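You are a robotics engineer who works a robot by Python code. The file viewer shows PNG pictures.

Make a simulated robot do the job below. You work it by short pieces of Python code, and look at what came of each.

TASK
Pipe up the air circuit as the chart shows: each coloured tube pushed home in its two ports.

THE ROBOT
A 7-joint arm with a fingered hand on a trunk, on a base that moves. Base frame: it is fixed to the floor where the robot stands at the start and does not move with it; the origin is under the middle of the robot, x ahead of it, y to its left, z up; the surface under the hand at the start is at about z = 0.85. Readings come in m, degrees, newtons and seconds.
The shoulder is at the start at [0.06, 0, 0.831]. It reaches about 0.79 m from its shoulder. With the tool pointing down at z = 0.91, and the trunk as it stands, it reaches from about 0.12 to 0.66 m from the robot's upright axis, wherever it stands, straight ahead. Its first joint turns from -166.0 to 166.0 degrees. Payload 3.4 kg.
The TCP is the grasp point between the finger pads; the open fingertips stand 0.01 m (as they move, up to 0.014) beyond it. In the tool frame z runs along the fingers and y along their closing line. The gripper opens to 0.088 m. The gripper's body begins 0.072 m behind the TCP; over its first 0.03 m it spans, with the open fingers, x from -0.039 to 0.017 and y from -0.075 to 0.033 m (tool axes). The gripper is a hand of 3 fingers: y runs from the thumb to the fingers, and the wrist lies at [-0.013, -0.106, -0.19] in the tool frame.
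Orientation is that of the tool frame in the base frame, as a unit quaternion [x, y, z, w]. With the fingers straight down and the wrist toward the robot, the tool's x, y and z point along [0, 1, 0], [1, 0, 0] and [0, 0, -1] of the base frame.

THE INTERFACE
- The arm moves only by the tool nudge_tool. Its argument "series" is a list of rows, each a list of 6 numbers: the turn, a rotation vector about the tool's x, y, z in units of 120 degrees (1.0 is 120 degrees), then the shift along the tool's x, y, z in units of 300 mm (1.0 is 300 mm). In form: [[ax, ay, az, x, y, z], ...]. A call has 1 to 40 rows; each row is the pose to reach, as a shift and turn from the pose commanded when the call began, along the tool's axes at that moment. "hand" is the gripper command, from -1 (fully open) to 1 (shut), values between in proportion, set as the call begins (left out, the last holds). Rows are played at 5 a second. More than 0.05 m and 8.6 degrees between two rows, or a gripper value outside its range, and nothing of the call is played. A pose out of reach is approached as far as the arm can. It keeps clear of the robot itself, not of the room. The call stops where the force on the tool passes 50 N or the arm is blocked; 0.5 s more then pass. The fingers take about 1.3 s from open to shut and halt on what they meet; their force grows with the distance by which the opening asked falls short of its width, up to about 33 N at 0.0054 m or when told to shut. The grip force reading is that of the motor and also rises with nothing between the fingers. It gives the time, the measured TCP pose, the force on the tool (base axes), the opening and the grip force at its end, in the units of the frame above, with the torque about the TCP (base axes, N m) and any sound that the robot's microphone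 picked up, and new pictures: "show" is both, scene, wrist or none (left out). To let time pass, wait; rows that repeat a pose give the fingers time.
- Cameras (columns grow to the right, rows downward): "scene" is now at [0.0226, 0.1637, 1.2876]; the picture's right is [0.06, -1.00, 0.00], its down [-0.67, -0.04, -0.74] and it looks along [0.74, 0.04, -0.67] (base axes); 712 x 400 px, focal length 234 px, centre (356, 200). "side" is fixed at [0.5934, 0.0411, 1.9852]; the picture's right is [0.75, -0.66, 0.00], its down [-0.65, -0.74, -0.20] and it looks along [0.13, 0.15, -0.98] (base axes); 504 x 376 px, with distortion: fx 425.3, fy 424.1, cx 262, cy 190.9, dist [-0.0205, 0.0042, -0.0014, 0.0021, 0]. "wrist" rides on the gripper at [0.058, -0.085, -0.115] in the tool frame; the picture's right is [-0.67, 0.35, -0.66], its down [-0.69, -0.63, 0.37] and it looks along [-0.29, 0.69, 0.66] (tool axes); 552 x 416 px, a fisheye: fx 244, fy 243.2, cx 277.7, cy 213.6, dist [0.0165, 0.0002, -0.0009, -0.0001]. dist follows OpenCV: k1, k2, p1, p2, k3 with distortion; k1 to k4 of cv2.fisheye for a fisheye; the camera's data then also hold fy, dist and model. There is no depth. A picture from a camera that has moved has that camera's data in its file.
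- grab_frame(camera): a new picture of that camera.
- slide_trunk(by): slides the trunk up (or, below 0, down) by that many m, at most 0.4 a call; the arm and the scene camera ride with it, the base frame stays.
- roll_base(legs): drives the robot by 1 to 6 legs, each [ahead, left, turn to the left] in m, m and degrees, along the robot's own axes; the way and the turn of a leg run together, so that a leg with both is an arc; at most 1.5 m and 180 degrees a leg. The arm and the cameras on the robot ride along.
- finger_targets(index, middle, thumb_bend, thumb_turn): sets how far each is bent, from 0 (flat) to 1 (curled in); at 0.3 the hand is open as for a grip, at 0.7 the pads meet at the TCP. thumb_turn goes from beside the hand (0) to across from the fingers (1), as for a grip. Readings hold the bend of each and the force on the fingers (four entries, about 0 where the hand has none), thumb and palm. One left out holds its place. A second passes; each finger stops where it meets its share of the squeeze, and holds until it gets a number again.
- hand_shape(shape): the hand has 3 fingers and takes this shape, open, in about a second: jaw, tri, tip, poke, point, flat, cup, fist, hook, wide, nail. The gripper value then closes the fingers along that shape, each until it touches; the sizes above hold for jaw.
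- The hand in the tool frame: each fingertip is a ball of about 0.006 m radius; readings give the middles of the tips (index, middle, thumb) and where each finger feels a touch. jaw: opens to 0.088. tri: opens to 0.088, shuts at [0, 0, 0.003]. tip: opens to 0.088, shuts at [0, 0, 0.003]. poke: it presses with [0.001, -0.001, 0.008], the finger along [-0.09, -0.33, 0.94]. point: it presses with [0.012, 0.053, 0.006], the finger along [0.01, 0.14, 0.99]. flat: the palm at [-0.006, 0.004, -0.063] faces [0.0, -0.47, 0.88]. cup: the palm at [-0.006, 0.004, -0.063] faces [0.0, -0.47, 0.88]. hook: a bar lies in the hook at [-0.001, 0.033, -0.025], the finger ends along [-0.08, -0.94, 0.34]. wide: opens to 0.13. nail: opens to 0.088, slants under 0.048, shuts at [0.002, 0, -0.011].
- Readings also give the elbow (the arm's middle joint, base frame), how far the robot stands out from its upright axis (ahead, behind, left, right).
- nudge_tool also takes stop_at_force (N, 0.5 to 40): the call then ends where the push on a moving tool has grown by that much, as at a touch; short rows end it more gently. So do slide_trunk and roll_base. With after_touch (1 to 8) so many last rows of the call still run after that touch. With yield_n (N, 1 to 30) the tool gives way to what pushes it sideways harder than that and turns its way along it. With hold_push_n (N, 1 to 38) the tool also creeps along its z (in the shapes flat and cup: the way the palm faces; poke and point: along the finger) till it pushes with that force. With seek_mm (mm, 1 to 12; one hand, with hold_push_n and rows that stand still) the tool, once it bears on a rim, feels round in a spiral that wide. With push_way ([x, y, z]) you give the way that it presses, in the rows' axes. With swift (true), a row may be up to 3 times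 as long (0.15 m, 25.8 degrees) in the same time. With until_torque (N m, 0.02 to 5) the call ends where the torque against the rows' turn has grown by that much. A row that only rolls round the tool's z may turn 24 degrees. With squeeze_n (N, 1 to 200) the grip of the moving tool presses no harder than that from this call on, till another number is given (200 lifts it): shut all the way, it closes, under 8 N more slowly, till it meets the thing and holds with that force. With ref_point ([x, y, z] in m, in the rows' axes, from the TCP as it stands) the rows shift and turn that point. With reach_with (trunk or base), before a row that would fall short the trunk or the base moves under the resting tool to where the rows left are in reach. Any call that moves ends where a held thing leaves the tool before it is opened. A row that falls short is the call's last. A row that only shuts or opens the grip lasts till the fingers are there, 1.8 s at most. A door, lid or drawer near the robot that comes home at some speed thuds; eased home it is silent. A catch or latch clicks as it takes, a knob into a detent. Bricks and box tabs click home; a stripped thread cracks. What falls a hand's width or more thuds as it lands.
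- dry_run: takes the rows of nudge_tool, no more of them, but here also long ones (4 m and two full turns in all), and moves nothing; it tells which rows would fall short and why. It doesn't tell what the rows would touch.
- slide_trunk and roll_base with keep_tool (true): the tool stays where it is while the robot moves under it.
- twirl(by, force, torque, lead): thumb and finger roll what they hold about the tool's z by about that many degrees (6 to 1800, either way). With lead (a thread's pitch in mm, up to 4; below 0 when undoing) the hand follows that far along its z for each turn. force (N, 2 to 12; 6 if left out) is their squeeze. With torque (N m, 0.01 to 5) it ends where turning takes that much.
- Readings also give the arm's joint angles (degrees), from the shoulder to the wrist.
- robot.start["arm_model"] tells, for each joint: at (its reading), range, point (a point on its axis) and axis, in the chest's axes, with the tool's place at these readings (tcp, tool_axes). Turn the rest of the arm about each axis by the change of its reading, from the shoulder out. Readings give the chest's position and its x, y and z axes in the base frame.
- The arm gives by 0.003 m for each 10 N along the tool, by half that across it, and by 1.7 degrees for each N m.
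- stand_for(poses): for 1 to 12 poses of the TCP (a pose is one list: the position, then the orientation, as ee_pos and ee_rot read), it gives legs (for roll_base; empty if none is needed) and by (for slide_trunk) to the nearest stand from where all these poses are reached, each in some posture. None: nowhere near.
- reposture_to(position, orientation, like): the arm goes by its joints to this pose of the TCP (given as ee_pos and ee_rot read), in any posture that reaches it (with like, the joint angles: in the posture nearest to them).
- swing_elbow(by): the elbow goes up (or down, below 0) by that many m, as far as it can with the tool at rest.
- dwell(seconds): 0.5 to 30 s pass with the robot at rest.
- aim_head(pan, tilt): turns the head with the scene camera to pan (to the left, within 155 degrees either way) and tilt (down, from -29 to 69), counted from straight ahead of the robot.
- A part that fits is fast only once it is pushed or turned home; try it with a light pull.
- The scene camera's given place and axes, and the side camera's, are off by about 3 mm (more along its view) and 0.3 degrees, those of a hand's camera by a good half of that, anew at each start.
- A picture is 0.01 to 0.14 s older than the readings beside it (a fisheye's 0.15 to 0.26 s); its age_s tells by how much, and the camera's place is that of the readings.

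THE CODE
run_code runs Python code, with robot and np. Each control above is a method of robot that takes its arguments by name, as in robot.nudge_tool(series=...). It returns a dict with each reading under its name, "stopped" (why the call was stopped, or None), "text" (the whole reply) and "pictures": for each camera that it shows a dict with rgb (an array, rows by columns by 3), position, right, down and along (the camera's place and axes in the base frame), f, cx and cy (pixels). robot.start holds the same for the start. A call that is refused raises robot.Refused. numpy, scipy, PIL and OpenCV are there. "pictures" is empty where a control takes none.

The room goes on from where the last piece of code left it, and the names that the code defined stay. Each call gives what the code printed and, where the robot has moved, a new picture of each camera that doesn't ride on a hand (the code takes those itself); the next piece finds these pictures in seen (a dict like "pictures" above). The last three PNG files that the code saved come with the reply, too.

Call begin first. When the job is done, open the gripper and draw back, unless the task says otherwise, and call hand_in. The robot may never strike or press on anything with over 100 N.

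Request:
begin()

```text
The code runs in /workdir/runs/start0.
time: 0.0
ee_pos: [0.4147, 0.1537, 1.1245]
ee_rot: [0.707, 0.707, -0.001, 0.0]
contact_force: [0.7, 0.5, 0.3]
moment: [0.0, 0.01, -0.01]
grip_width: 0.0875
grip_force: 0.1
shape: jaw
bend: [0.3, 0.3, 0.3, 0.97]
finger forces: [0.0, 0.0, 0.0, 0.0, 0.0, 0.0]
fingertips: [[0.0048, 0.048, 0.0026], [-0.0091, 0.0497, 0.0033], [0.0005, -0.0499, 0.0015]]
joint angles: [-22.7, 9.8, 9.5, 38.4, -20.2, 98.5, 22.5]
elbow: [0.1275, 0.0342, 1.0794]
trunk travel left (down, up): [-0.304, 0.286]
robot x, y, heading: [0.0006, -0.0011, 0.0]
stands out: [0.479, 0.245, 0.238, 0.236]
chest position: [-0.0, 0.0012, 0.8308]
chest axes: [[1.0, 0.0, 0.0005], [0.0, 1.0, -0.0008], [-0.0005, 0.0008, 1.0]]
head pan, tilt: [3.2, 42.3]
at 0 s; pictures: scene, side
```

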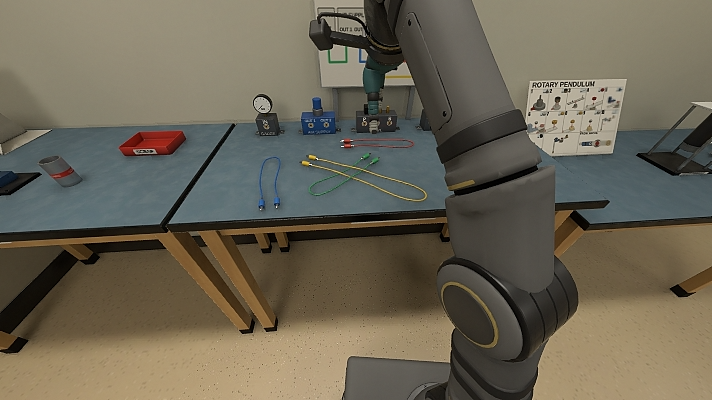

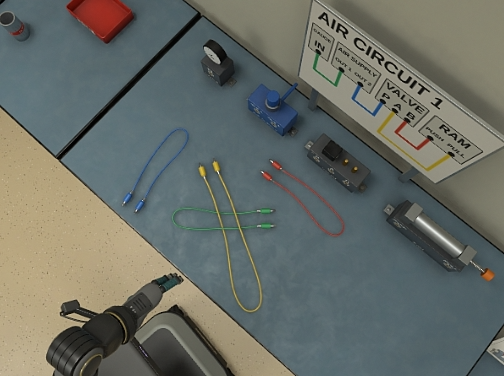

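```python
import numpy as np, cv2, json
from PIL import Image
print(robot.start.keys())
for k,v in robot.start.items():
    if k not in('pictures','text'): print(k,v)
for c,p in robot.start['pictures'].items():
    print(c,{k:v for k,v in p.items() if k!='rgb'})
def save(img,name,scale=1,box=None):
    im=Image.fromarray(img)
    if box: im=im.crop(box)
    if scale!=1: im=im.resize((int(im.width*scale),int(im.height*scale)),Image.BICUBIC)
    im.save(name)
p=robot.grab_frame(camera='side')
print(p.keys(), p['text'])
save(p['pictures']['side']['rgb'],'side.png',3)
p=robot.grab_frame(camera='scene')
save(p['pictures']['scene']['rgb'],'scene.png',4,(220,0,480,240))
p=robot.grab_frame(camera='wrist')
save(p['pictures']['wrist']['rgb'],'wrist.png',2)
print({k:v for k,v in p['pictures']['wrist'].items() if k!='rgb'})
```

```text
dict_keys(['stopped', 'text', 'time', 'ee_pos', 'ee_rot', 'contact_force', 'moment', 'grip_width', 'grip_force', 'shape', 'bend', 'finger forces', 'fingertips', 'joint angles', 'elbow', 'trunk travel left (down, up)', 'robot x, y, heading', 'stands out', 'chest position', 'chest axes', 'head pan, tilt', 'pictures', 'arm_model'])
stopped None
time 0.0
ee_pos [0.4147, 0.1537, 1.1245]
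ee_rot [0.707, 0.707, -0.001, 0.0]
contact_force [0.7, 0.5, 0.3]
moment [0.0, 0.01, -0.01]
grip_width 0.0875
grip_force 0.1
shape jaw
bend [0.3, 0.3, 0.3, 0.97]
finger forces [0.0, 0.0, 0.0, 0.0, 0.0, 0.0]
fingertips [[0.0048, 0.048, 0.0026], [-0.0091, 0.0497, 0.0033], [0.0005, -0.0499, 0.0015]]
joint angles [-22.7, 9.8, 9.5, 38.4, -20.2, 98.5, 22.5]
elbow [0.1275, 0.0342, 1.0794]
trunk travel left (down, up) [-0.304, 0.286]
robot x, y, heading [0.0006, -0.0011, 0.0]
stands out [0.479, 0.245, 0.238, 0.236]
chest position [-0.0, 0.0012, 0.8308]
chest axes [[1.0, 0.0, 0.0005], [0.0, 1.0, -0.0008], [-0.0005, 0.0008, 1.0]]
head pan, tilt [3.2, 42.3]
arm_model {'at': [-22.69, 9.8, 9.48, 38.41, -20.2, 98.5, 22.52], 'range': [[-164.0, 164.0], [-84.0, 118.0], [-147.0, 147.0], [2.0, 147.0], [-164.0, 164.0], [-115.0, 115.0], [-172.0, 172.0]], 'point': [[0.0603, -0.0005, -0.1532], [0.0604, -0.0006, 0.0003], [0.0727, 0.0044, 0.0773], [0.1299, 0.0343, 0.2511], [0.1746, 0.0591, 0.343], [0.31, 0.139, 0.4841], [0.3521, 0.1391, 0.4282]], 'axis': [[-0.0005, 0.0008, -1.0], [-0.3858, 0.9226, 0.0009], [0.1575, 0.0649, 0.9854], [-0.5302, 0.8474, 0.0289], [0.641, 0.3783, 0.6679], [-0.306, 0.9239, -0.2296], [0.6015, 0.0007, -0.7989]], 'slides': [False, False, False, False, False, False, False], 'tcp': [0.4158, 0.1519, 0.2942], 'tool_axes': [[0.0, 1.0, 0.0008], [1.0, 0.0, -0.0004], [-0.0004, 0.0008, -1.0]]}
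scene {'position': array([0.0226, 0.1637, 1.2876]), 'right': array([ 5.650e-02, -9.984e-01,  8.000e-04]), 'down': array([-0.6716, -0.0386, -0.74  ]), 'along': array([ 0.7388,  0.0413, -0.6727]), 'f': 234.2, 'cx': 356.0, 'cy': 200.0, 'age_s': 0.028}
wrist {'position': array([0.3298, 0.2116, 1.2393]), 'right': array([ 0.3484, -0.6688,  0.6567]), 'down': array([-0.6287, -0.6864, -0.3655]), 'along': array([ 0.6952, -0.2855, -0.6597]), 'f': 244.0, 'cx': 277.7, 'cy': 213.6, 'fy': 243.2, 'dist': array([ 0.0165,  0.0002, -0.0009, -0.0001]), 'model': 'fisheye', 'age_s': 0.239}
side {'position': array([0.5934, 0.0411, 1.9852]), 'right': array([ 0.7515, -0.6597,  0.    ]), 'down': array([-0.6459, -0.7357, -0.2036]), 'along': array([ 0.1344,  0.153 , -0.979 ]), 'f': 425.3, 'cx': 262.0, 'cy': 190.9, 'fy': 424.1, 'dist': array([-0.0205,  0.0042, -0.0014,  0.0021,  0.    ]), 'model': 'radial', 'age_s': 0.017}
dict_keys(['stopped', 'text', 'taken', 'pictures']) taken
{'position': array([0.3298, 0.2116, 1.2393]), 'right': array([ 0.3484, -0.6688,  0.6567]), 'down': array([-0.6287, -0.6864, -0.3655]), 'along': array([ 0.6952, -0.2855, -0.6597]), 'f': 244.0, 'cx': 277.7, 'cy': 213.6, 'fy': 243.2, 'dist': array([ 0.0165,  0.0002, -0.0009, -0.0001]), 'model': 'fisheye', 'age_s': 0.239}
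at 0 s; pictures: side.png, scene.png, wrist.png
```

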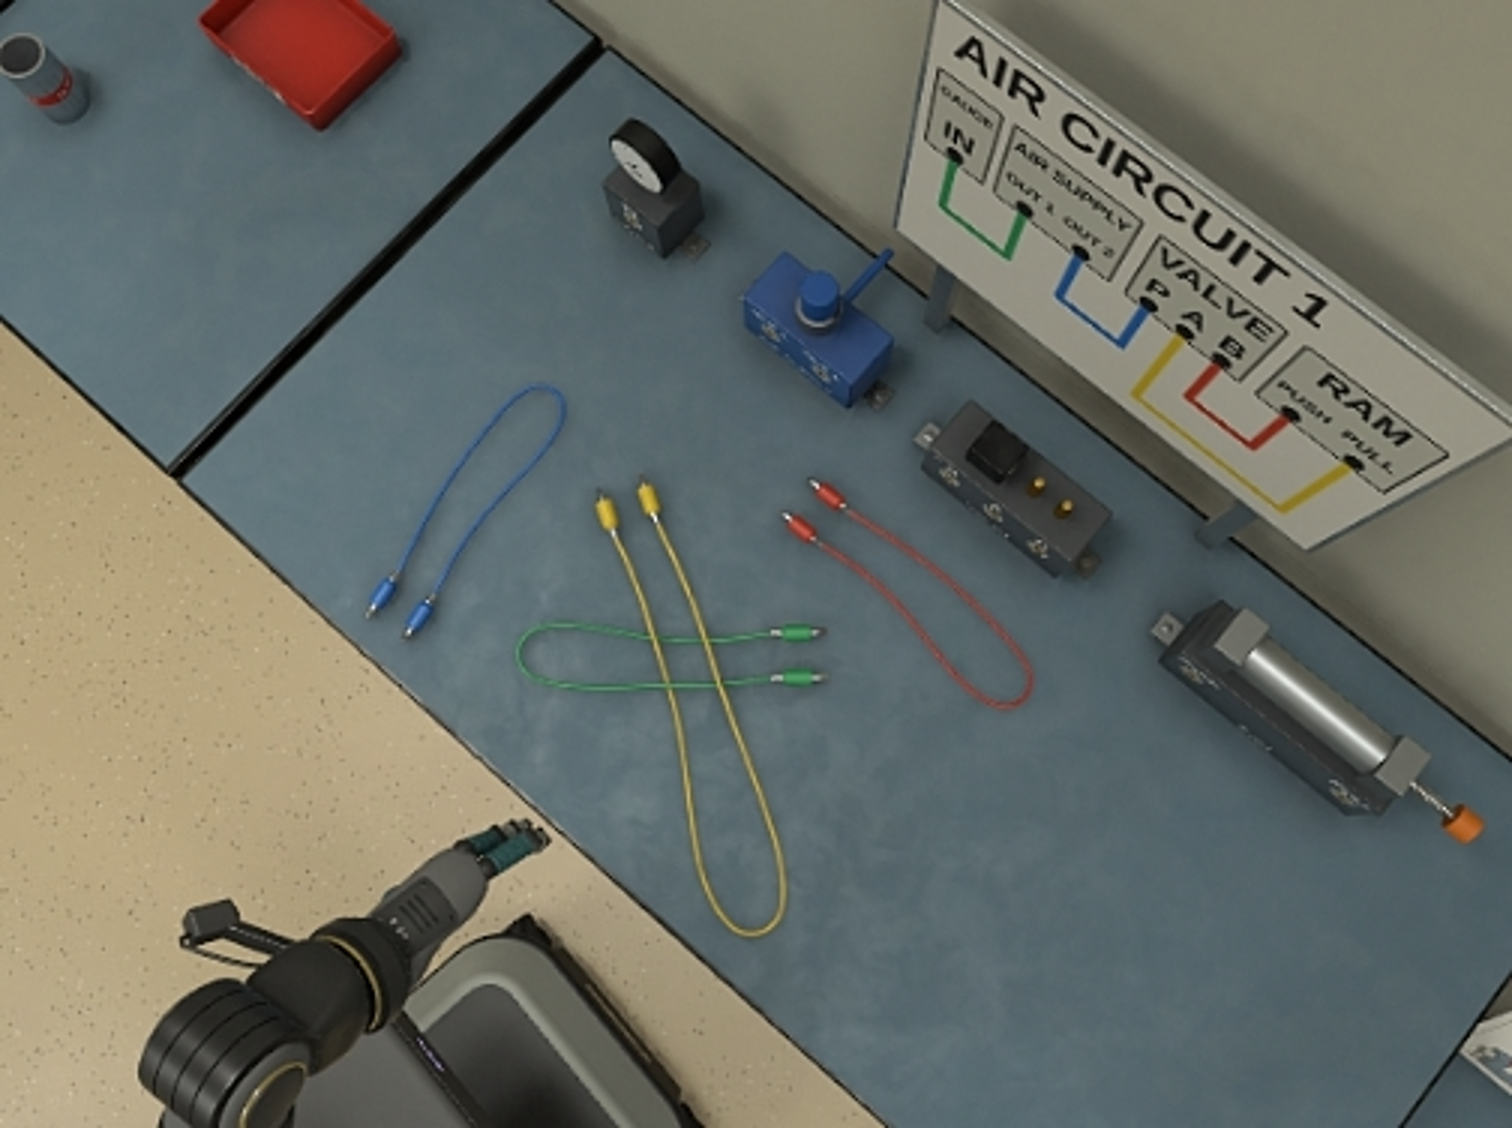

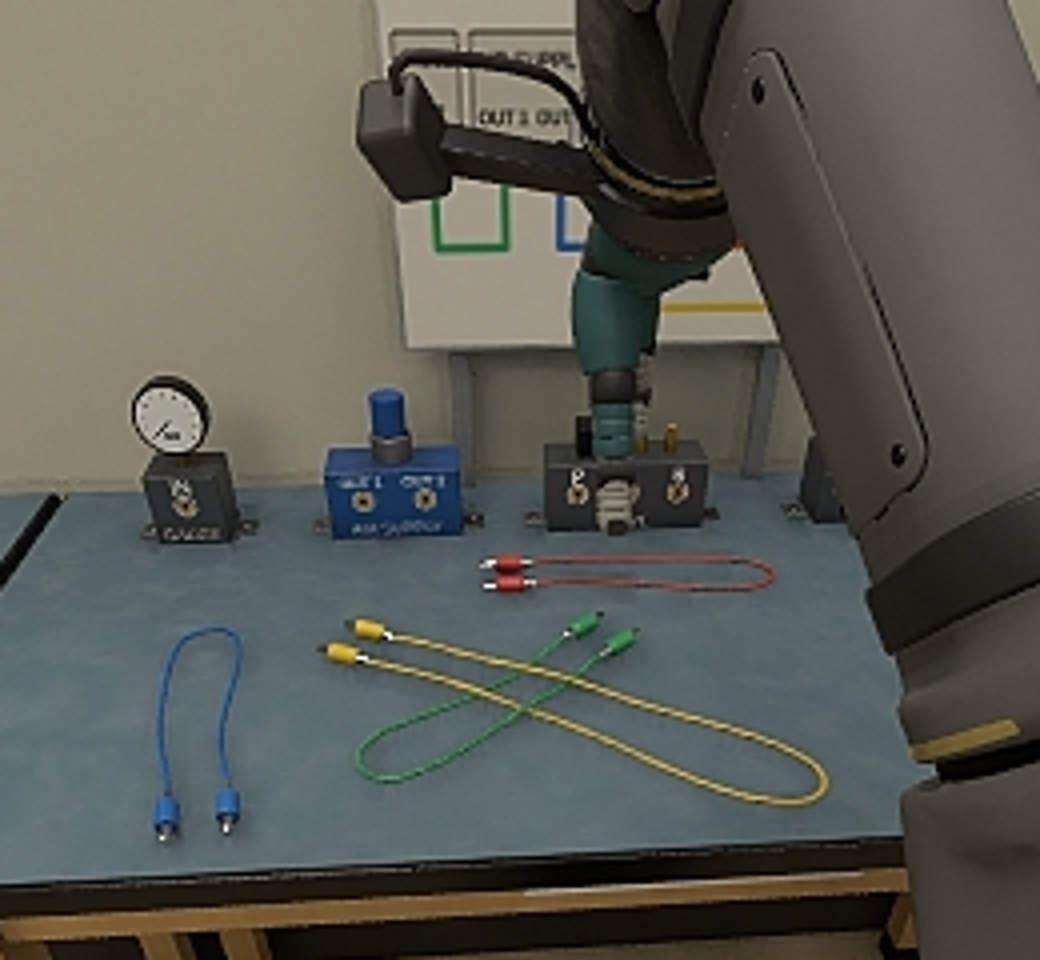

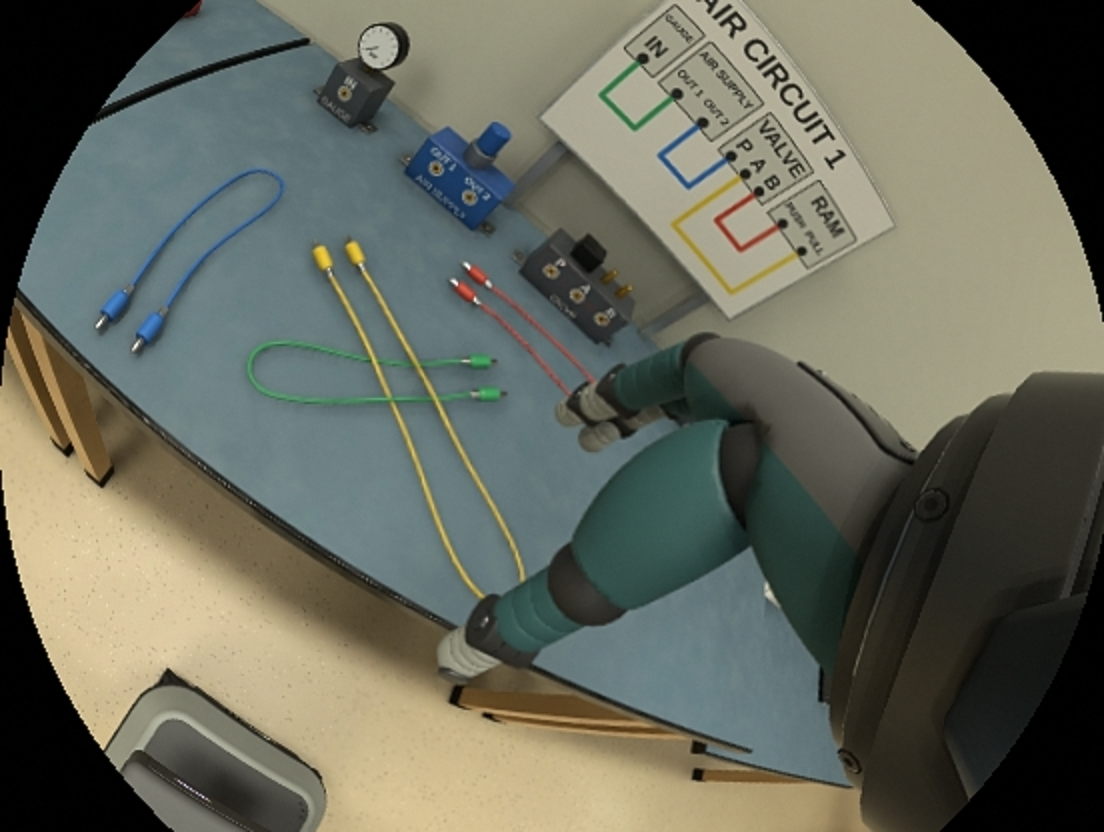

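```python
from scipy.spatial.transform import Rotation as Rot
np.set_printoptions(precision=4,suppress=True,linewidth=150)
def camR(c):
    R=np.array([c['right'],c['down'],c['along']]).T
    U,_,Vt=np.linalg.svd(R); return U@Vt
def camK(c): return np.array([[c['f'],0,c['cx']],[0,c.get('fy',c['f']),c['cy']],[0,0,1.]])
def ray(c,uv):
    uv=np.array(uv,float).reshape(-1,1,2); K=camK(c)
    if c.get('model')=='fisheye':
        p=uv.reshape(-1,2); x=(p[:,0]-K[0,2])/K[0,0]; y=(p[:,1]-K[1,2])/K[1,1]
        td=np.hypot(x,y); t=td.copy(); k=c['dist']
        for _ in range(10): t=td/(1+k[0]*t**2+k[1]*t**4+k[2]*t**6+k[3]*t**8)
        s=np.sin(t)/np.maximum(td,1e-9); d=np.c_[x*s,y*s,np.cos(t)]
    else:
        n=cv2.undistortPoints(uv,K,np.array(c.get('dist',np.zeros(5)))).reshape(-1,2)
        d=np.c_[n,np.ones(len(n))]; d/=np.linalg.norm(d,axis=1)[:,None]
    d=d@camR(c).T
    return d[0] if len(d)==1 else d
def proj(c,P):
    P=np.array(P,float).reshape(-1,3); q=(P-c['position'])@camR(c); K=camK(c)
    if c.get('model')=='fisheye':
        r=np.hypot(q[:,0],q[:,1]); t=np.arctan2(r,q[:,2]); k=c['dist']
        td=t*(1+k[0]*t**2+k[1]*t**4+k[2]*t**6+k[3]*t**8)
        o=np.c_[K[0,0]*td*q[:,0]/np.maximum(r,1e-9)+K[0,2],K[1,1]*td*q[:,1]/np.maximum(r,1e-9)+K[1,2]]
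    else:
        o=cv2.projectPoints(q,np.zeros(3),np.zeros(3),K,np.array(c.get('dist',np.zeros(5))))[0].reshape(-1,2)
    return o[0] if len(o)==1 else o
def onz(c,uv,z):
    d=ray(c,uv); return c['position']+d*((z-c['position'][2])/d[...,2])[...,None]
def tri(obs):
    A=np.zeros((3,3));b=np.zeros(3)
    for c,uv in obs:
        d=ray(c,uv);M=np.eye(3)-np.outer(d,d);A+=M;b+=M@c['position']
    P=np.linalg.solve(A,b)
    return P,[np.round(proj(c,P)-np.array(uv),1) for c,uv in obs]
S0=robot.grab_frame(camera='side')['pictures']['side'];C0=robot.grab_frame(camera='scene')['pictures']['scene'];W0=robot.grab_frame(camera='wrist')['pictures']['wrist']
s=lambda x,y:(S0,((x+.5)/3-.5,(y+.5)/3-.5)); c=lambda x,y:(C0,(220+(x+.5)/4-.5,(y+.5)/4-.5)); w=lambda x,y:(W0,((x+.5)/2-.5,(y+.5)/2-.5))
pts={'b1':[s(383,594),c(166,812),w(116,303)],'b2':[s(421,615),c(228,803),w(150,327)],
'y1':[s(607,513),c(342,654),w(323,258)],'y2':[s(649,498),c(368,629),w(356,252)],
'g1':[s(797,633),c(586,624),w(481,361)],'g2':[s(797,678),c(622,642),w(490,395)],
'r1':[s(800,529),c(510,584),w(465,292)],'r2':[s(829,494),c(508,564),w(477,274)],
'IN':[s(631,222),c(184,507),w(344,93)],'O1':[s(769,331),c(363,502),w(435,168)],'O2':[s(820,372),c(426,499),w(470,197)],
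'P':[s(947,478),c(577,495),w(551,271)],'B':[s(1038,551),c(678,492),w(601,318)],'A':[s(992,514),w(577,295)]}
for k,o in pts.items(): print(k,*tri(o))
for uv in [(1190,672),(1342,797)]: print(onz(S0,s(*uv)[1],0.89))
for uv in [(180,478),(885,1125),(608,48),(1510,760)]: print('table',onz(S0,s(*uv)[1],0.85))
```

```text
b1 [0.4624 0.4398 0.8634] [array([0.5, 0.5]), array([0.3, 0.3]), array([-0.7, -1.5])]
b2 [0.4751 0.4028 0.8609] [array([0.3, 0.7]), array([0.2, 0.6]), array([ 0., -2.])]
y1 [0.6619 0.3658 0.8591] [array([0.5, 0.6]), array([0.3, 0.3]), array([-0.5, -1.5])]
y2 [0.6997 0.3514 0.8602] [array([0.4, 0.5]), array([0.4, 0.2]), array([-0.6, -1.3])]
g1 [0.718  0.168  0.8612] [array([0.4, 0.8]), array([0., 0.]), array([-0.5, -0.9])]
g2 [0.6909 0.1372 0.8617] [array([0.4, 1. ]), array([ 0.1, -0. ]), array([-0.7, -1.2])]
r1 [0.7836 0.2382 0.8597] [array([0.4, 0.8]), array([0.2, 0.2]), array([-0.4, -1.3])]
r2 [0.8258 0.245  0.8579] [array([0.6, 0.9]), array([-0.2, -0. ]), array([-0.4, -0.8])]
IN [0.8558 0.5577 0.8909] [array([0.6, 0.5]), array([0.1, 0.3]), array([-0.2, -1. ])]
O1 [0.8812 0.3908 0.8892] [array([0.8, 0.8]), array([-0.2,  0.2]), array([-0.1, -1. ])]
O2 [0.8894 0.3299 0.8905] [array([0.7, 0.9]), array([-0.2,  0.1]), array([-0.3, -1. ])]
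P [0.9076 0.1819 0.8907] [array([0.3, 0.6]), array([0.1, 0. ]), array([-0.4, -0.8])]
B [0.9232 0.0822 0.8897] [array([-0.1, -0.1]), array([ 0.1, -0. ]), array([-0.1, -0. ])]
A [0.9151 0.1317 0.8909] [array([0.3, 0.5]), array([-0.3, -0.5])]
[ 0.9476 -0.0827  0.89  ]
[ 0.9689 -0.2441  0.89  ]
table [0.3847 0.6591 0.85  ]
table [ 0.4984 -0.1908  0.85  ]
table [0.9688 0.7401 0.85  ]
table [ 1.118  -0.3309  0.85  ]
at 0 s; pictures: none, as the robot has not moved
```

```python
r=robot.aim_head(pan=-35,tilt=45); C1=r['pictures']['scene']; save(C1['rgb'],'a.png',2)
r=robot.aim_head(pan=5,tilt=68); C2=r['pictures']['scene']; save(C2['rgb'],'b.png',2)
print(r['text'])
for z in (0.1,0.2,0.3):
    print(z,[onz(S0,s(*uv)[1],z) for uv in [(527,915),(695,1110),(400,1000)]])
```

```text
time: 2.9
ee_pos: [0.4143, 0.1536, 1.1242]
ee_rot: [0.707, 0.707, -0.001, 0.001]
contact_force: [0.4, 0.1, 0.8]
moment: [-0.02, -0.01, -0.03]
grip_width: 0.0875
grip_force: 0.1
shape: jaw
bend: [0.3, 0.3, 0.3, 0.97]
finger forces: [0.0, 0.1, 0.1, 0.0, 0.0, 0.0]
fingertips: [[0.0048, 0.048, 0.0026], [-0.0091, 0.0497, 0.0033], [0.0005, -0.0499, 0.0015]]
joint angles: [-22.7, 9.5, 9.5, 38.9, -20.2, 98.3, 22.6]
elbow: [0.1249, 0.0354, 1.0823]
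trunk travel left (down, up): [-0.304, 0.286]
robot x, y, heading: [0.0006, -0.0011, 0.0]
stands out: [0.478, 0.245, 0.24, 0.236]
chest position: [-0.0, 0.0012, 0.8308]
chest axes: [[1.0, 0.0, 0.0005], [0.0, 1.0, -0.0008], [-0.0005, 0.0008, 1.0]]
head pan, tilt: [5.0, 68.0]
0.1 [array([0.2404, 0.205 , 0.1   ]), array([ 0.2497, -0.155 ,  0.1   ]), array([0.0296, 0.2325, 0.1   ])]
0.2 [array([0.2591, 0.1963, 0.2   ]), array([ 0.2679, -0.1446,  0.2   ]), array([0.0595, 0.2223, 0.2   ])]
0.3 [array([0.2778, 0.1876, 0.3   ]), array([ 0.2862, -0.1342,  0.3   ]), array([0.0895, 0.2122, 0.3   ])]
at 3 s; pictures: scene, side, a.png, b.png
```

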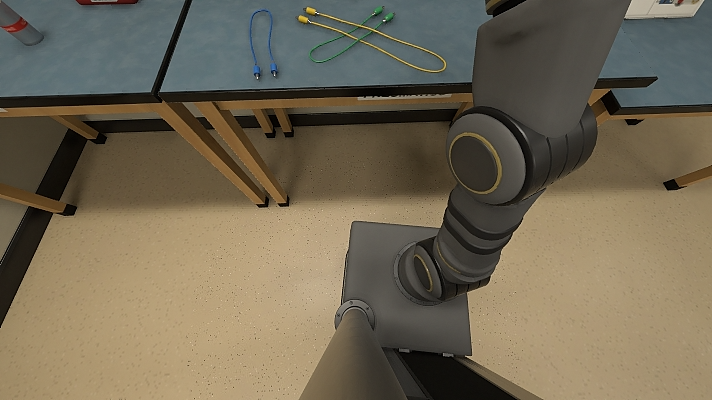

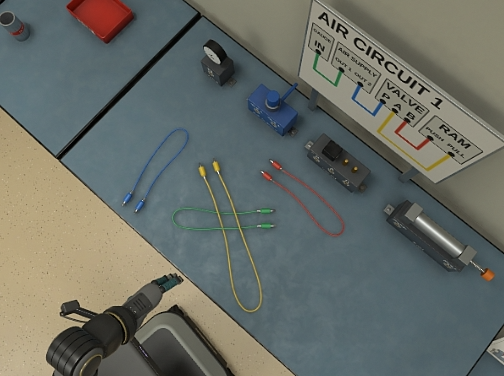

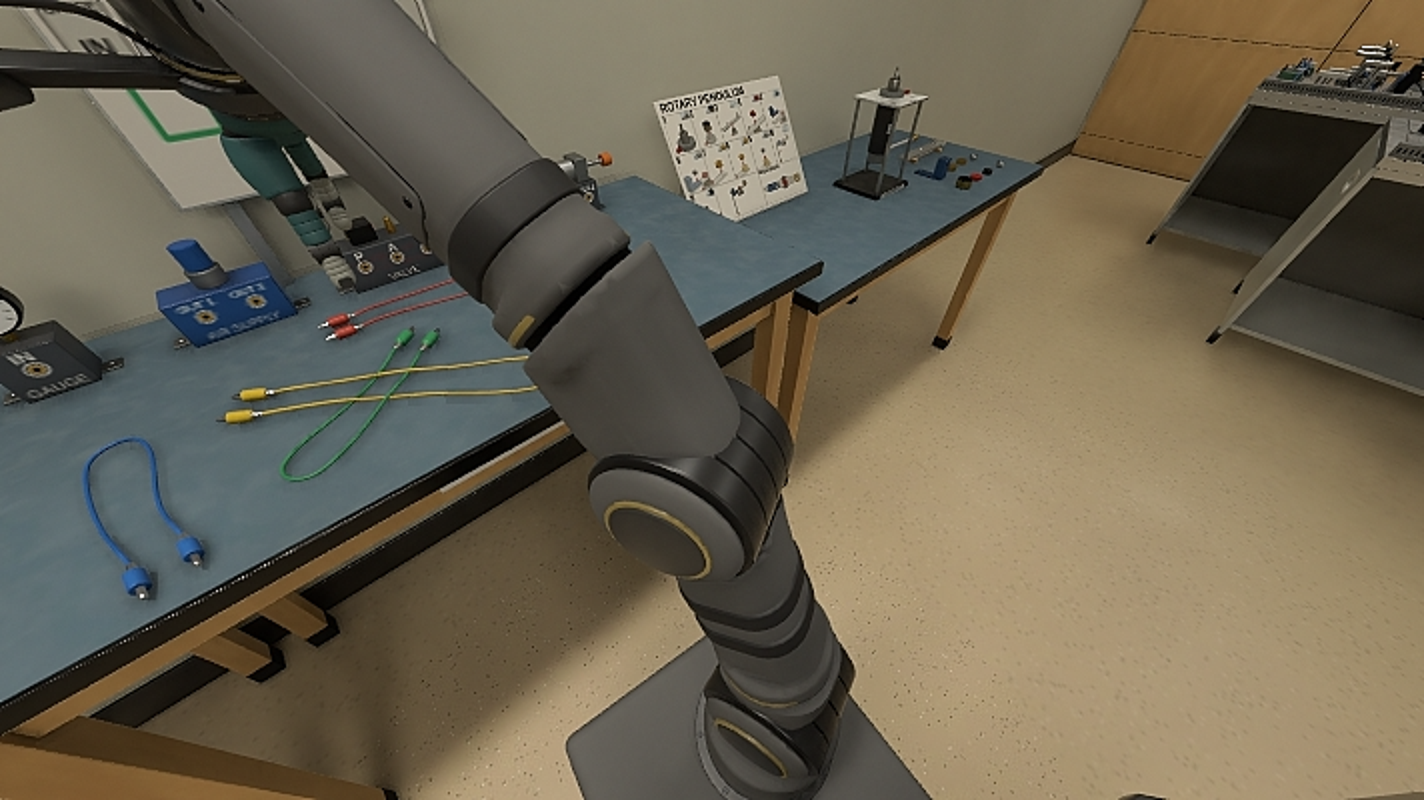

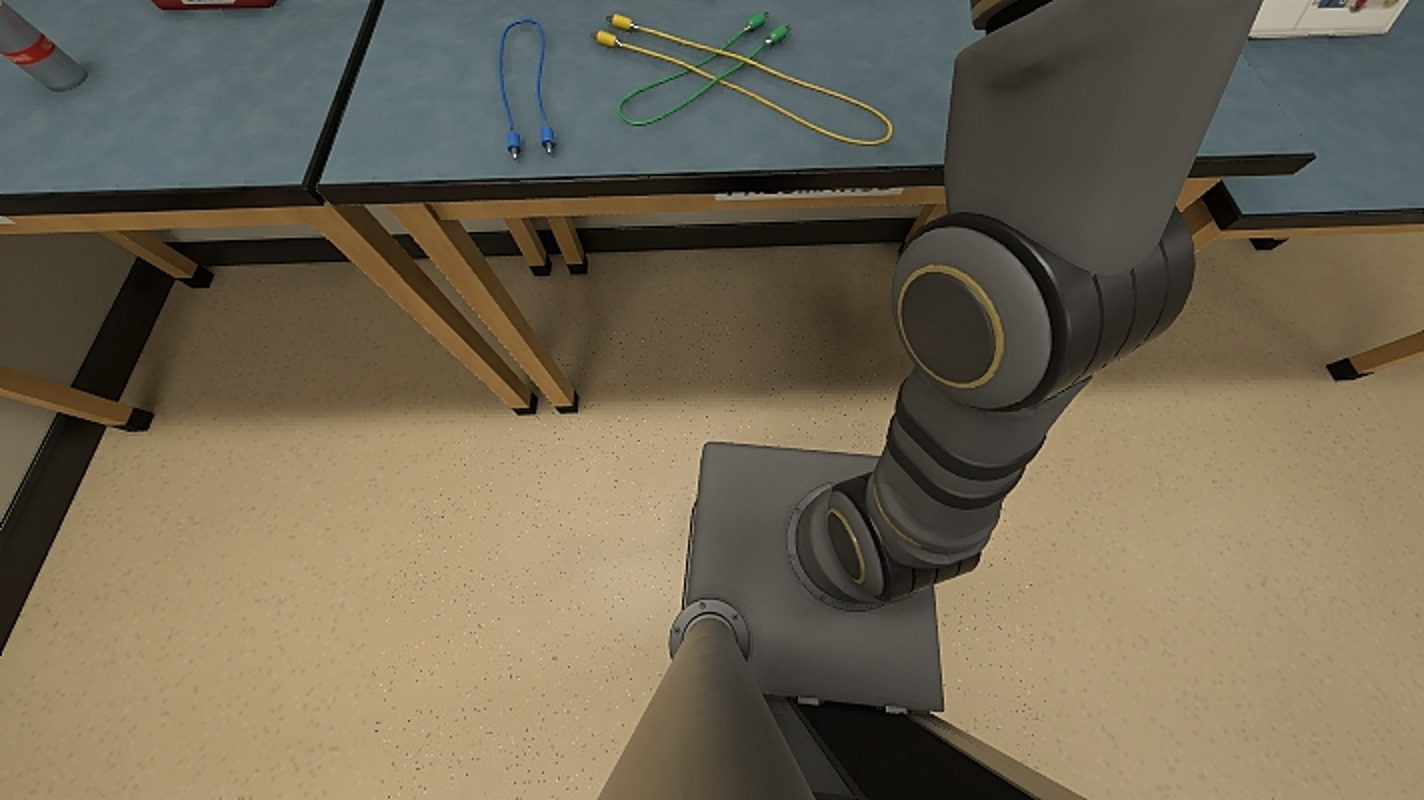

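```python
h=lambda x,y:((x+.5)/2-.5,(y+.5)/2-.5)
TH=np.radians(7.6); U=np.array([np.cos(TH),np.sin(TH),0]); V=np.array([-np.sin(TH),np.cos(TH),0]); Z=np.array([0,0,1.])
T=np.array([U,V,Z])  # base->table
print('platform',[onz(C2,h(*p),0.677) for p in [(705,443),(880,456),(943,711),(765,695),(684,600)]])
print('feet',[T@onz(C2,h(*p),0.0) for p in [(556,413),(578,412),(513,414),(537,413),(577,274)]])
print('edge',[T@onz(C2,h(*p),0.85) for p in [(318,184),(600,177),(940,165),(1313,153)]])
def onu(c,uv,u):
    d=ray(c,uv); return c['position']+d*(u-U@c['position'])/(d@U)
print('edge low',T@onu(C2,h(600,198),0.468))
for u in (0.5,0.52,0.54): print('apron low',T@onu(C2,h(600,217),u))
print('right leg',[T@onz(C1,h(*p),0.85) for p in [(822,262),(635,177)]])
print('arm base ring',[onz(C2,h(*p),0.677) for p in [(787,540),(850,612),(830,484)]])
# heights
for n,uv,u in [('gauge top',(170,376),0.945),('gauge box',(190,472),0.925),('gauge bot',(195,543),0.925),('knob',(386,391),0.95),('sup top',(390,470),0.925),('sup bot',(390,538),0.925),('valve top',(680,466),0.925),('chart low',(500,347),1.03)]:
    print(n,T@onu(C0,c(*uv)[1],u))
print(tri([s(897,230),c(405,347),w(541,118)]), T@tri([s(897,230),c(405,347),w(541,118)])[0])
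```

```text
platform [array([0.17  , 0.1886, 0.677 ]), array([ 0.1725, -0.0348,  0.677 ]), array([-0.0997, -0.0881,  0.677 ]), array([-0.1017,  0.0989,  0.677 ]), array([-0.017 ,  0.1949,  0.677 ])]
feet [array([0.5071, 0.5884, 0.    ]), array([0.5073, 0.5257, 0.    ]), array([0.5094, 0.7108, 0.    ]), array([0.5095, 0.6426, 0.    ]), array([0.9879, 0.5592, 0.    ])]
edge [array([0.4699, 0.5961, 0.85  ]), array([0.4666, 0.2731, 0.85  ]), array([ 0.4681, -0.1246,  0.85  ]), array([ 0.4679, -0.5728,  0.85  ])]
edge low [0.468  0.2804 0.8176]
apron low [0.5    0.2961 0.7531]
apron low [0.52   0.3016 0.7322]
apron low [0.54   0.3071 0.7114]
right leg [array([ 0.4692, -0.579 ,  0.85  ]), array([ 1.0517, -0.5754,  0.85  ])]
arm base ring [array([0.0591, 0.0801, 0.677 ]), array([-0.0129,  0.0072,  0.677 ]), array([0.1309, 0.0288, 0.677 ])]
gauge top [0.945  0.4279 1.0047]
gauge box [0.925  0.4262 0.9249]
gauge bot [0.925  0.4392 0.8535]
knob [0.95   0.238  0.9853]
sup top [0.925  0.2403 0.9211]
sup bot [0.925  0.2479 0.8517]
valve top [ 0.925  -0.0394  0.9163]
chart low [1.03   0.1289 0.9977]
(array([0.9919, 0.3544, 0.9996]), [array([0.4, 0.4]), array([0.5, 0. ]), array([-0.7, -0.8])]) [1.03   0.2201 0.9996]
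at 3 s; pictures: none, as the robot has not moved
```

```python
AM=robot.start['arm_model']
ST={'r':r}
LOG=[]
def upd(r):
    ST['r']=r; LOG.append({k:v for k,v in r.items() if k not in('pictures',)}); return r
def pose(r=None):
    r=r or ST['r']; return np.array(r['ee_pos']),Rot.from_quat(r['ee_rot']).as_matrix()
def brief(r=None):
    r=r or ST['r']; p,R=pose(r)
    print('t',r['time'],'uvz',T@p,'F',np.round(T@np.array(r['contact_force']),1),'M',np.round(T@np.array(r['moment']),2),'w',r['grip_width'],'gf',r['grip_force'],'q',r['joint angles'],'stop',r['stopped'])
    known=set(robot.start.keys())
    ex={k:v for k,v in r.items() if k not in known}
    if ex: print('   extra',ex)
def fk(q):
    R=np.eye(3);t=np.zeros(3);pts=[]
    for i in range(7):
        a=np.array(AM['axis'][i]);a/=np.linalg.norm(a);p=np.array(AM['point'][i])
        pts.append(R@p+t)
        Ri=Rot.from_rotvec(a*np.radians(q[i]-AM['at'][i])).as_matrix()
        t=R@(p-Ri@p)+t;R=R@Ri
    return R@np.array(AM['tcp'])+t,R@np.array(AM['tool_axes']).T,pts
from scipy.optimize import least_squares
QL=np.array(AM['range'])
def ik(p,R,q0,chest,head):
    Rc=Rot.from_euler('z',head,degrees=True).as_matrix()
    pl=Rc.T@(p-chest);Rl=Rc.T@R
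    def f(q):
        a,b,_=fk(q); return np.r_[(a-pl)*1000,Rot.from_matrix(b.T@Rl).as_rotvec()*300,(q-q0)*0.003]
    o=least_squares(f,np.clip(q0,QL[:,0]+1,QL[:,1]-1),bounds=(QL[:,0],QL[:,1]))
    return o.x,np.linalg.norm(o.fun[:6])
def toolR(yaw,tilt=0,roll=0):
    # yaw: heading of the plug axis in table frame (deg); tool x along it, z down; tilt>0 fingers lean along the axis; roll about the axis
    a=np.radians(yaw); x=np.cos(a)*U+np.sin(a)*V; z=-Z; y=np.cross(z,x)
    return np.array([x,y,z]).T@Rot.from_euler('x',roll,degrees=True).as_matrix()@Rot.from_euler('y',tilt,degrees=True).as_matrix()
def B(u,v,z): return T.T@np.array([u,v,z],float)
def rows_to(p0,R0,way,step=0.03,astep=6.0):
    rows=[];pp,Rp=p0,R0
    for p,R in way:
        rv=Rot.from_matrix(Rp.T@R).as_rotvec()
        n=max(1,int(np.ceil(max(np.linalg.norm(p-pp)/step,np.degrees(np.linalg.norm(rv))/astep))))
        for i in range(1,n+1):
            f=i/n; pi=pp+(p-pp)*f; Ri=Rp@Rot.from_rotvec(rv*f).as_matrix()
            rows.append(list(np.r_[np.degrees(Rot.from_matrix(R0.T@Ri).as_rotvec())/120,R0.T@(pi-p0)/0.3]))
        pp,Rp=p,R
    return [[float(x) for x in r] for r in rows]
def go(p=None,R=None,step=0.03,astep=6.0,hold=0,quiet=False,**kw):
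    p0,R0=pose()
    if p is None:p=p0
    if R is None:R=R0
    rows=rows_to(p0,R0,[(p,R)],step,astep)
    rows+= [rows[-1]]*hold
    assert len(rows)<=40,len(rows)
    r=upd(robot.nudge_tool(series=rows,**kw))
    if not quiet:
        brief(r); p1,R1=pose(); print('   err mm',np.round(T@(p1-p)*1000,1),'deg',round(np.degrees(Rot.from_matrix(R.T@R1).magnitude()),2))
    return r
def dry(way):
    p0,R0=pose(); rows=rows_to(p0,R0,way,0.1,20)
    return robot.dry_run(series=rows)['text']
def grab(n): return robot.grab_frame(camera=n)['pictures'][n]
def base_uv():
    x,y,hd=ST['r']['robot x, y, heading']; return (T@np.array([x,y,0]))[:2],hd
def drive(u,v,hd=7.6,**kw):
    x,y,h0=ST['r']['robot x, y, heading']; d=B(u,v,0)-np.array([x,y,0]); a=np.radians(h0)
    legs=[]
    if abs(hd-h0)>0.7: legs.append([0,0,hd-h0]); a=np.radians(hd)
    legs.append([float(d[0]*np.cos(a)+d[1]*np.sin(a)),float(-d[0]*np.sin(a)+d[1]*np.cos(a)),0])
    r=upd(robot.roll_base(legs=legs,**kw)); brief(r); print('base',base_uv()); return r
print(toolR(0,20))
for ru,dz in [(0.24,0.0),(0.24,0.1),(0.24,0.2),(0.26,0.2)]:
  for tilt in (0,15,25):
    q,e=ik(B(0.905,0,0.89),toolR(0,tilt),np.array([-20,50,0,50,0,70,-60.]),B(ru,0.08,0.831+dz),7.6)
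    print(ru,dz,tilt,np.round(q),round(e,1))
upd(r)
r=drive(0.20,0.12)
print(r['text'])
```

```text
[[ 0.9314  0.1323  0.339 ]
 [ 0.1243 -0.9912  0.0452]
 [ 0.342   0.     -0.9397]]
0.24 0.0 0 [-10.  63. -62.  14.  19.  98.  77.] 55.1
0.24 0.0 15 [-10.  63. -63.  14.  22.  91.  85.] 15.2
0.24 0.0 25 [-20.  50. -45.  40.  -2.  73.  94.] 0.0
0.24 0.1 0 [-10.  72. -64.  14.  24.  94.  81.] 29.0
0.24 0.1 15 [-18.  59. -43.  39.  -0.  73.  93.] 0.0
0.24 0.1 25 [-32.  57. -61.  60.  13.  56.  93.] 0.0
0.24 0.2 0 [ -9.  82. -64.  14.  26.  88.  87.] 15.6
0.24 0.2 15 [-24.  67. -51.  51.  10.  60.  95.] 0.0
0.24 0.2 25 [-36.  69. -65.  67.  24.  46.  94.] 0.0
0.26 0.2 0 [ -8.  76. -30.  19.  -8.  87.  90.] 0.0
0.26 0.2 15 [-31.  66. -58.  62.  15.  56.  92.] 0.0
0.26 0.2 25 [-41.  69. -69.  76.  29.  43.  90.] 0.0
t 5.5 uvz [0.615  0.2771 1.1259] F [ 0.5 -0.4  0.3] M [-0.01 -0.03  0.01] w 0.0876 gf 0.1 q [-22.7, 9.9, 9.5, 38.2, -20.3, 98.6, 22.5] stop None
base (array([0.2005, 0.1223]), 7.6)
time: 5.5
ee_pos: [0.573, 0.356, 1.1259]
ee_rot: [0.659, 0.752, 0.0, 0.001]
contact_force: [0.5, -0.3, 0.3]
moment: [-0.01, -0.03, 0.01]
grip_width: 0.0876
grip_force: 0.1
shape: jaw
bend: [0.3, 0.3, 0.3, 0.97]
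finger forces: [0.1, 0.0, 0.0, 0.0, 0.1, 0.0]
fingertips: [[0.0048, 0.048, 0.0026], [-0.0091, 0.0497, 0.0033], [0.0005, -0.0499, 0.0015]]
joint angles: [-22.7, 9.9, 9.5, 38.2, -20.3, 98.6, 22.5]
elbow: [0.3079, 0.2005, 1.0846]
trunk travel left (down, up): [-0.304, 0.286]
robot x, y, heading: [0.1826, 0.1477, 7.6]
stands out: [0.479, 0.256, 0.268, 0.279]
chest position: [0.181, 0.1494, 0.8301]
chest axes: [[0.9911, 0.1328, 0.0004], [-0.1328, 0.9911, -0.0008], [-0.0005, 0.0007, 1.0]]
head pan, tilt: [5.1, 68.0]
at 5 s; pictures: scene, side
```

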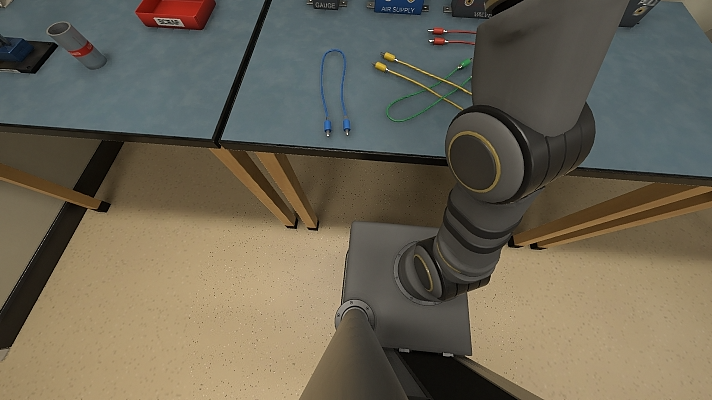

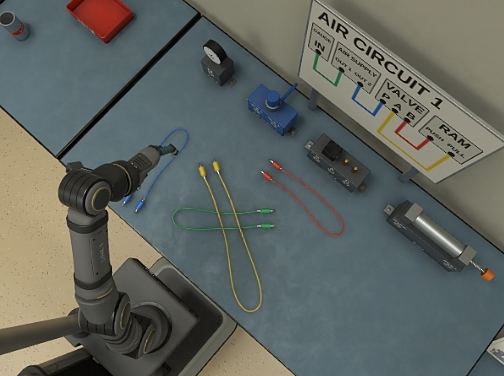

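```python
Cn=seen['scene'];Sn=seen['side']
P_,e=tri([(Cn,(352.5,221.5)),(Sn,(130,258))]);print(T@P_,e)
print(T@onz(Sn,(199,320),P_[2]))
print('feet',[T@onz(Cn,p,0) for p in [(306,230),(318,230),(510,247),(522,247)]])
r=upd(robot.slide_trunk(by=0.15));brief()
r=upd(robot.aim_head(pan=-10,tilt=48))
print(dry([(B(0.78,0.14,0.97),toolR(90))]))
```

```text
[0.373  0.3116 0.6626] [array([0.3, 0.2]), array([-0.1, -0.3])]
[0.3777 0.0248 0.6626]
feet [array([0.5006, 0.5899, 0.    ]), array([0.5065, 0.5242, 0.    ]), array([ 0.5054, -0.5131,  0.    ]), array([ 0.5111, -0.5771,  0.    ])]
t 7.8 uvz [0.6148 0.2772 1.2751] F [-0.1 -0.1  0.5] M [0.02 0.03 0.  ] w 0.0876 gf 0.1 q [-23.4, 9.8, 8.6, 38.4, -20.0, 98.5, 22.4] stop None
every row is in reach
fingertips at the last pose, as now bent (base frame): [[0.803, 0.254, 0.968], [0.806, 0.24, 0.967], [0.705, 0.235, 0.969]]
at 9 s; pictures: scene, side
```

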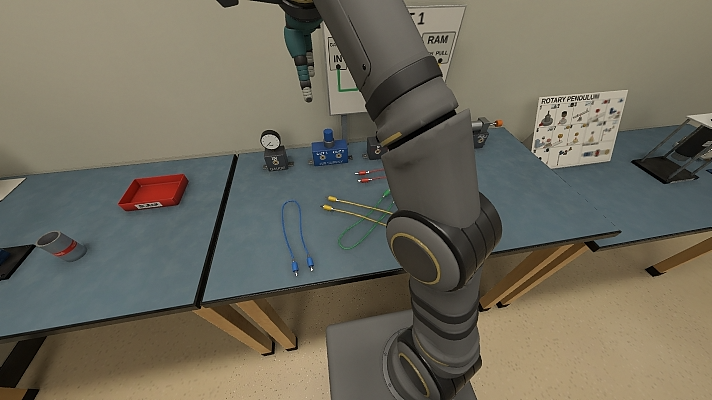

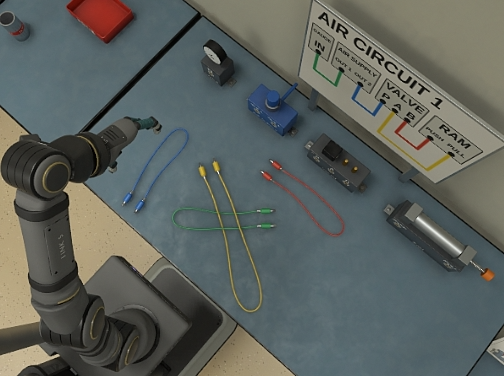

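```python
def planeview(c,o,ex,ey,w,hh,res,grid=None):
    # picture of the plane through o; ex to the right, ey down; w,hh in m
    nx,ny=int(round(w/res)),int(round(hh/res))
    xs=(np.arange(nx)-nx/2)*res;ys=(np.arange(ny)-ny/2)*res
    X,Y=np.meshgrid(xs,ys);P=o+X[...,None]*ex+Y[...,None]*ey
    uv=proj(c,P.reshape(-1,3)).reshape(ny,nx,2).astype(np.float32)
    im=cv2.remap(c['rgb'],uv[...,0],uv[...,1],cv2.INTER_CUBIC)
    if grid:
        k=int(round(grid/res))
        for i in range(-(nx//2//k),nx//2//k+1):
            for j in range(-(ny//2//k),ny//2//k+1):
                col=(255,0,255) if (i==0 and j==0) else (255,255,255)
                cv2.circle(im,(nx//2+i*k,ny//2+j*k),2 if (i==0 and j==0) else 1,col,-1)
    return im
def top(c,u,v,z=0.859,w=0.16,hh=0.12,res=0.0002,grid=0.01): return planeview(c,B(u,v,z),-V,-U,w,hh,res,grid)
def front(c,u,v,z=0.89,w=0.16,hh=0.1,res=0.0002,grid=0.01): return planeview(c,B(u,v,z),-V,-Z,w,hh,res,grid)
def wrist(wait=0.5):
    if wait: upd(robot.dwell(seconds=wait))
    c=grab('wrist'); c['pose']=pose(); return c
go(B(0.78,0.12,0.95),toolR(90),step=0.03)
Wa=wrist()
save(Wa['rgb'],'a.png',2)
save(top(Wa,0.83,0.13),'b.png')
save(front(Wa,0.925,0.13,w=0.4,hh=0.14,res=0.00033),'c.png')
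```

```text
t 12.3 uvz [0.7804 0.122  0.9482] F [ 0.  -0.7 -0.7] M [-0.01  0.03  0.01] w 0.0876 gf 0.1 q [-1.1, 18.1, -3.9, 93.0, 4.7, 32.1, -5.3] stop None
   extra {"joints allow a turn about the tool's z of": [100.0, -90.0]}
   err mm [ 0.4  2.  -1.8] deg 0.06
at 13 s; pictures: scene, side, a.png, b.png, c.png
```

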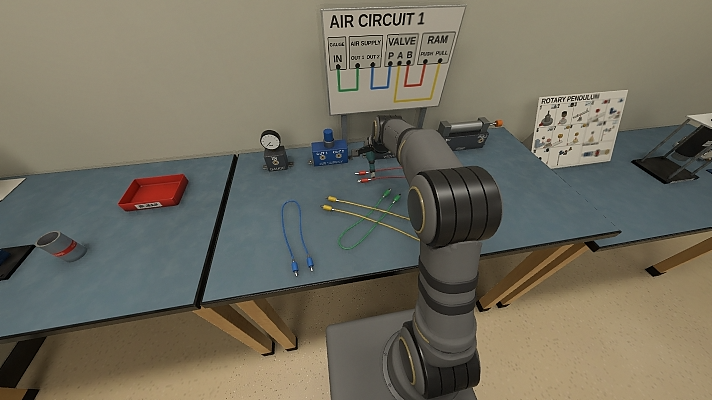

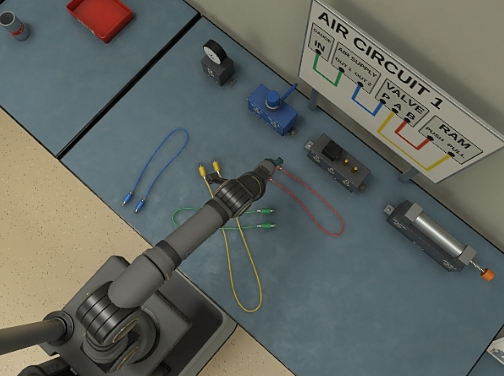

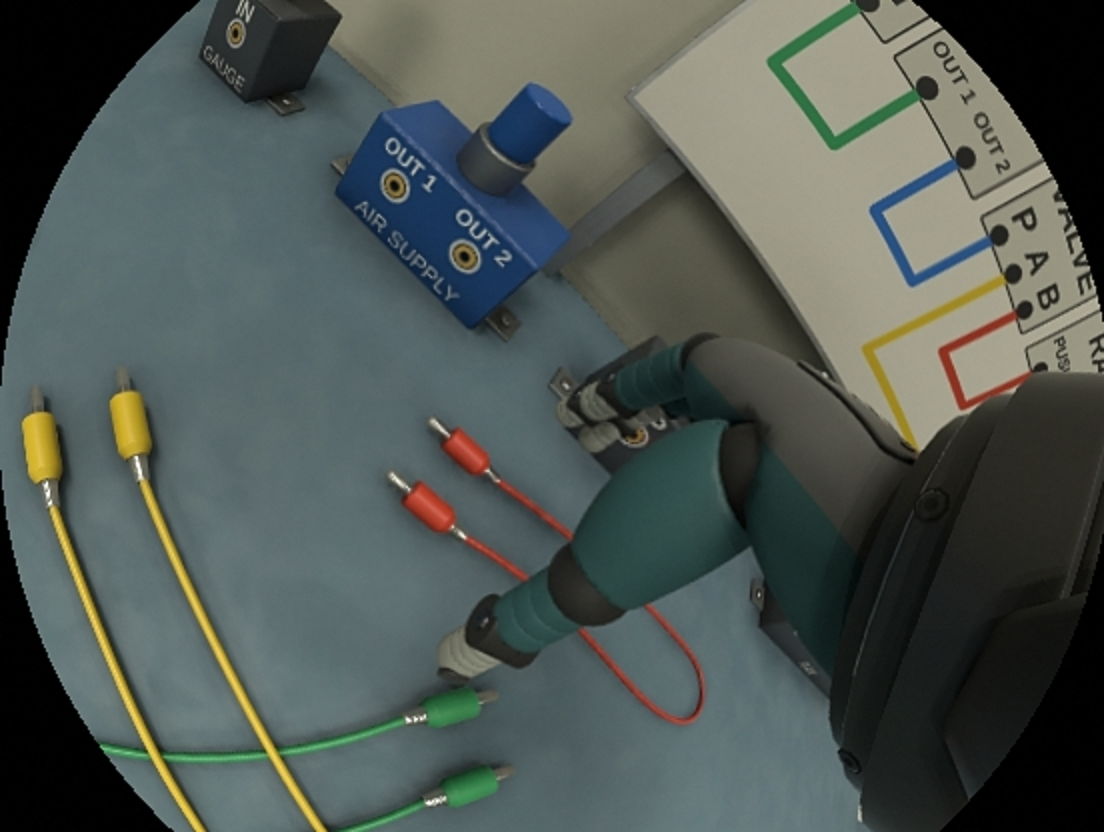

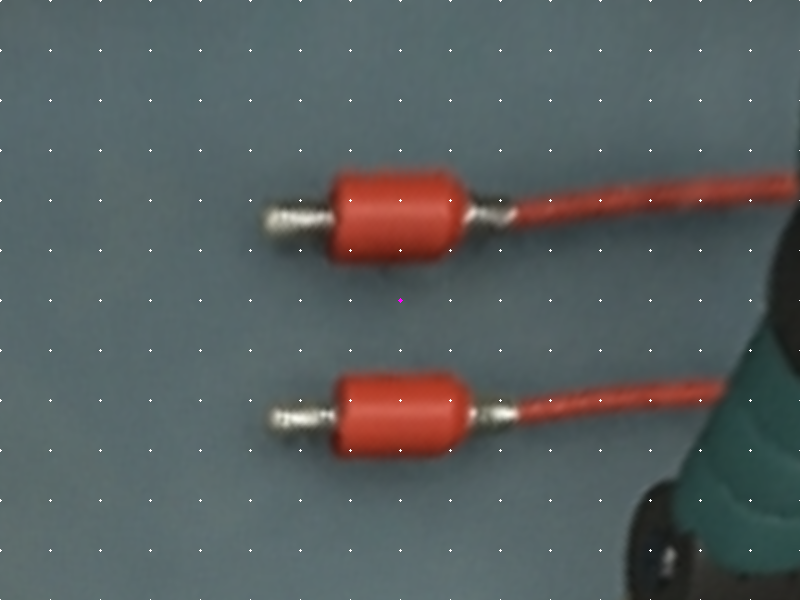

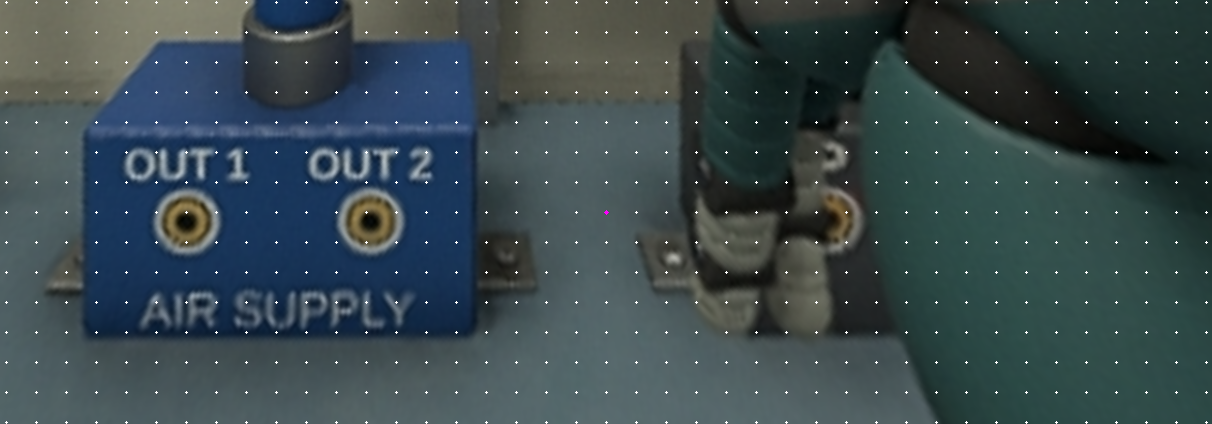

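```python
VIEWS=[Wa]
for (u,v,z,yaw,tilt,roll) in [(0.82,0.10,0.94,90,0,-20),(0.82,-0.02,0.94,80,0,-20),(0.82,-0.12,0.94,70,0,-20),(0.80,-0.25,0.96,65,0,-25)]:
    R=toolR(yaw,tilt,roll)
    print('z axis',T@R[:,2], dry([(B(u,v,z),R)]))
```

```text
z axis [ 0.342  -0.     -0.9397] every row is in reach
fingertips at the last pose, as now bent (base frame): [[0.846, 0.217, 0.956], [0.849, 0.203, 0.956], [0.754, 0.2, 0.923]]
z axis [ 0.3368 -0.0594 -0.9397] every row is in reach
fingertips at the last pose, as now bent (base frame): [[0.863, 0.09, 0.956], [0.864, 0.076, 0.956], [0.769, 0.089, 0.923]]
z axis [ 0.3214 -0.117  -0.9397] every row is in reach
fingertips at the last pose, as now bent (base frame): [[0.876, -0.017, 0.956], [0.875, -0.031, 0.955], [0.784, -0.002, 0.923]]
z axis [ 0.383  -0.1786 -0.9063] every row is in reach
fingertips at the last pose, as now bent (base frame): [[0.872, -0.152, 0.98], [0.869, -0.166, 0.979], [0.784, -0.13, 0.939]]
at 13 s; pictures: scene, side
```

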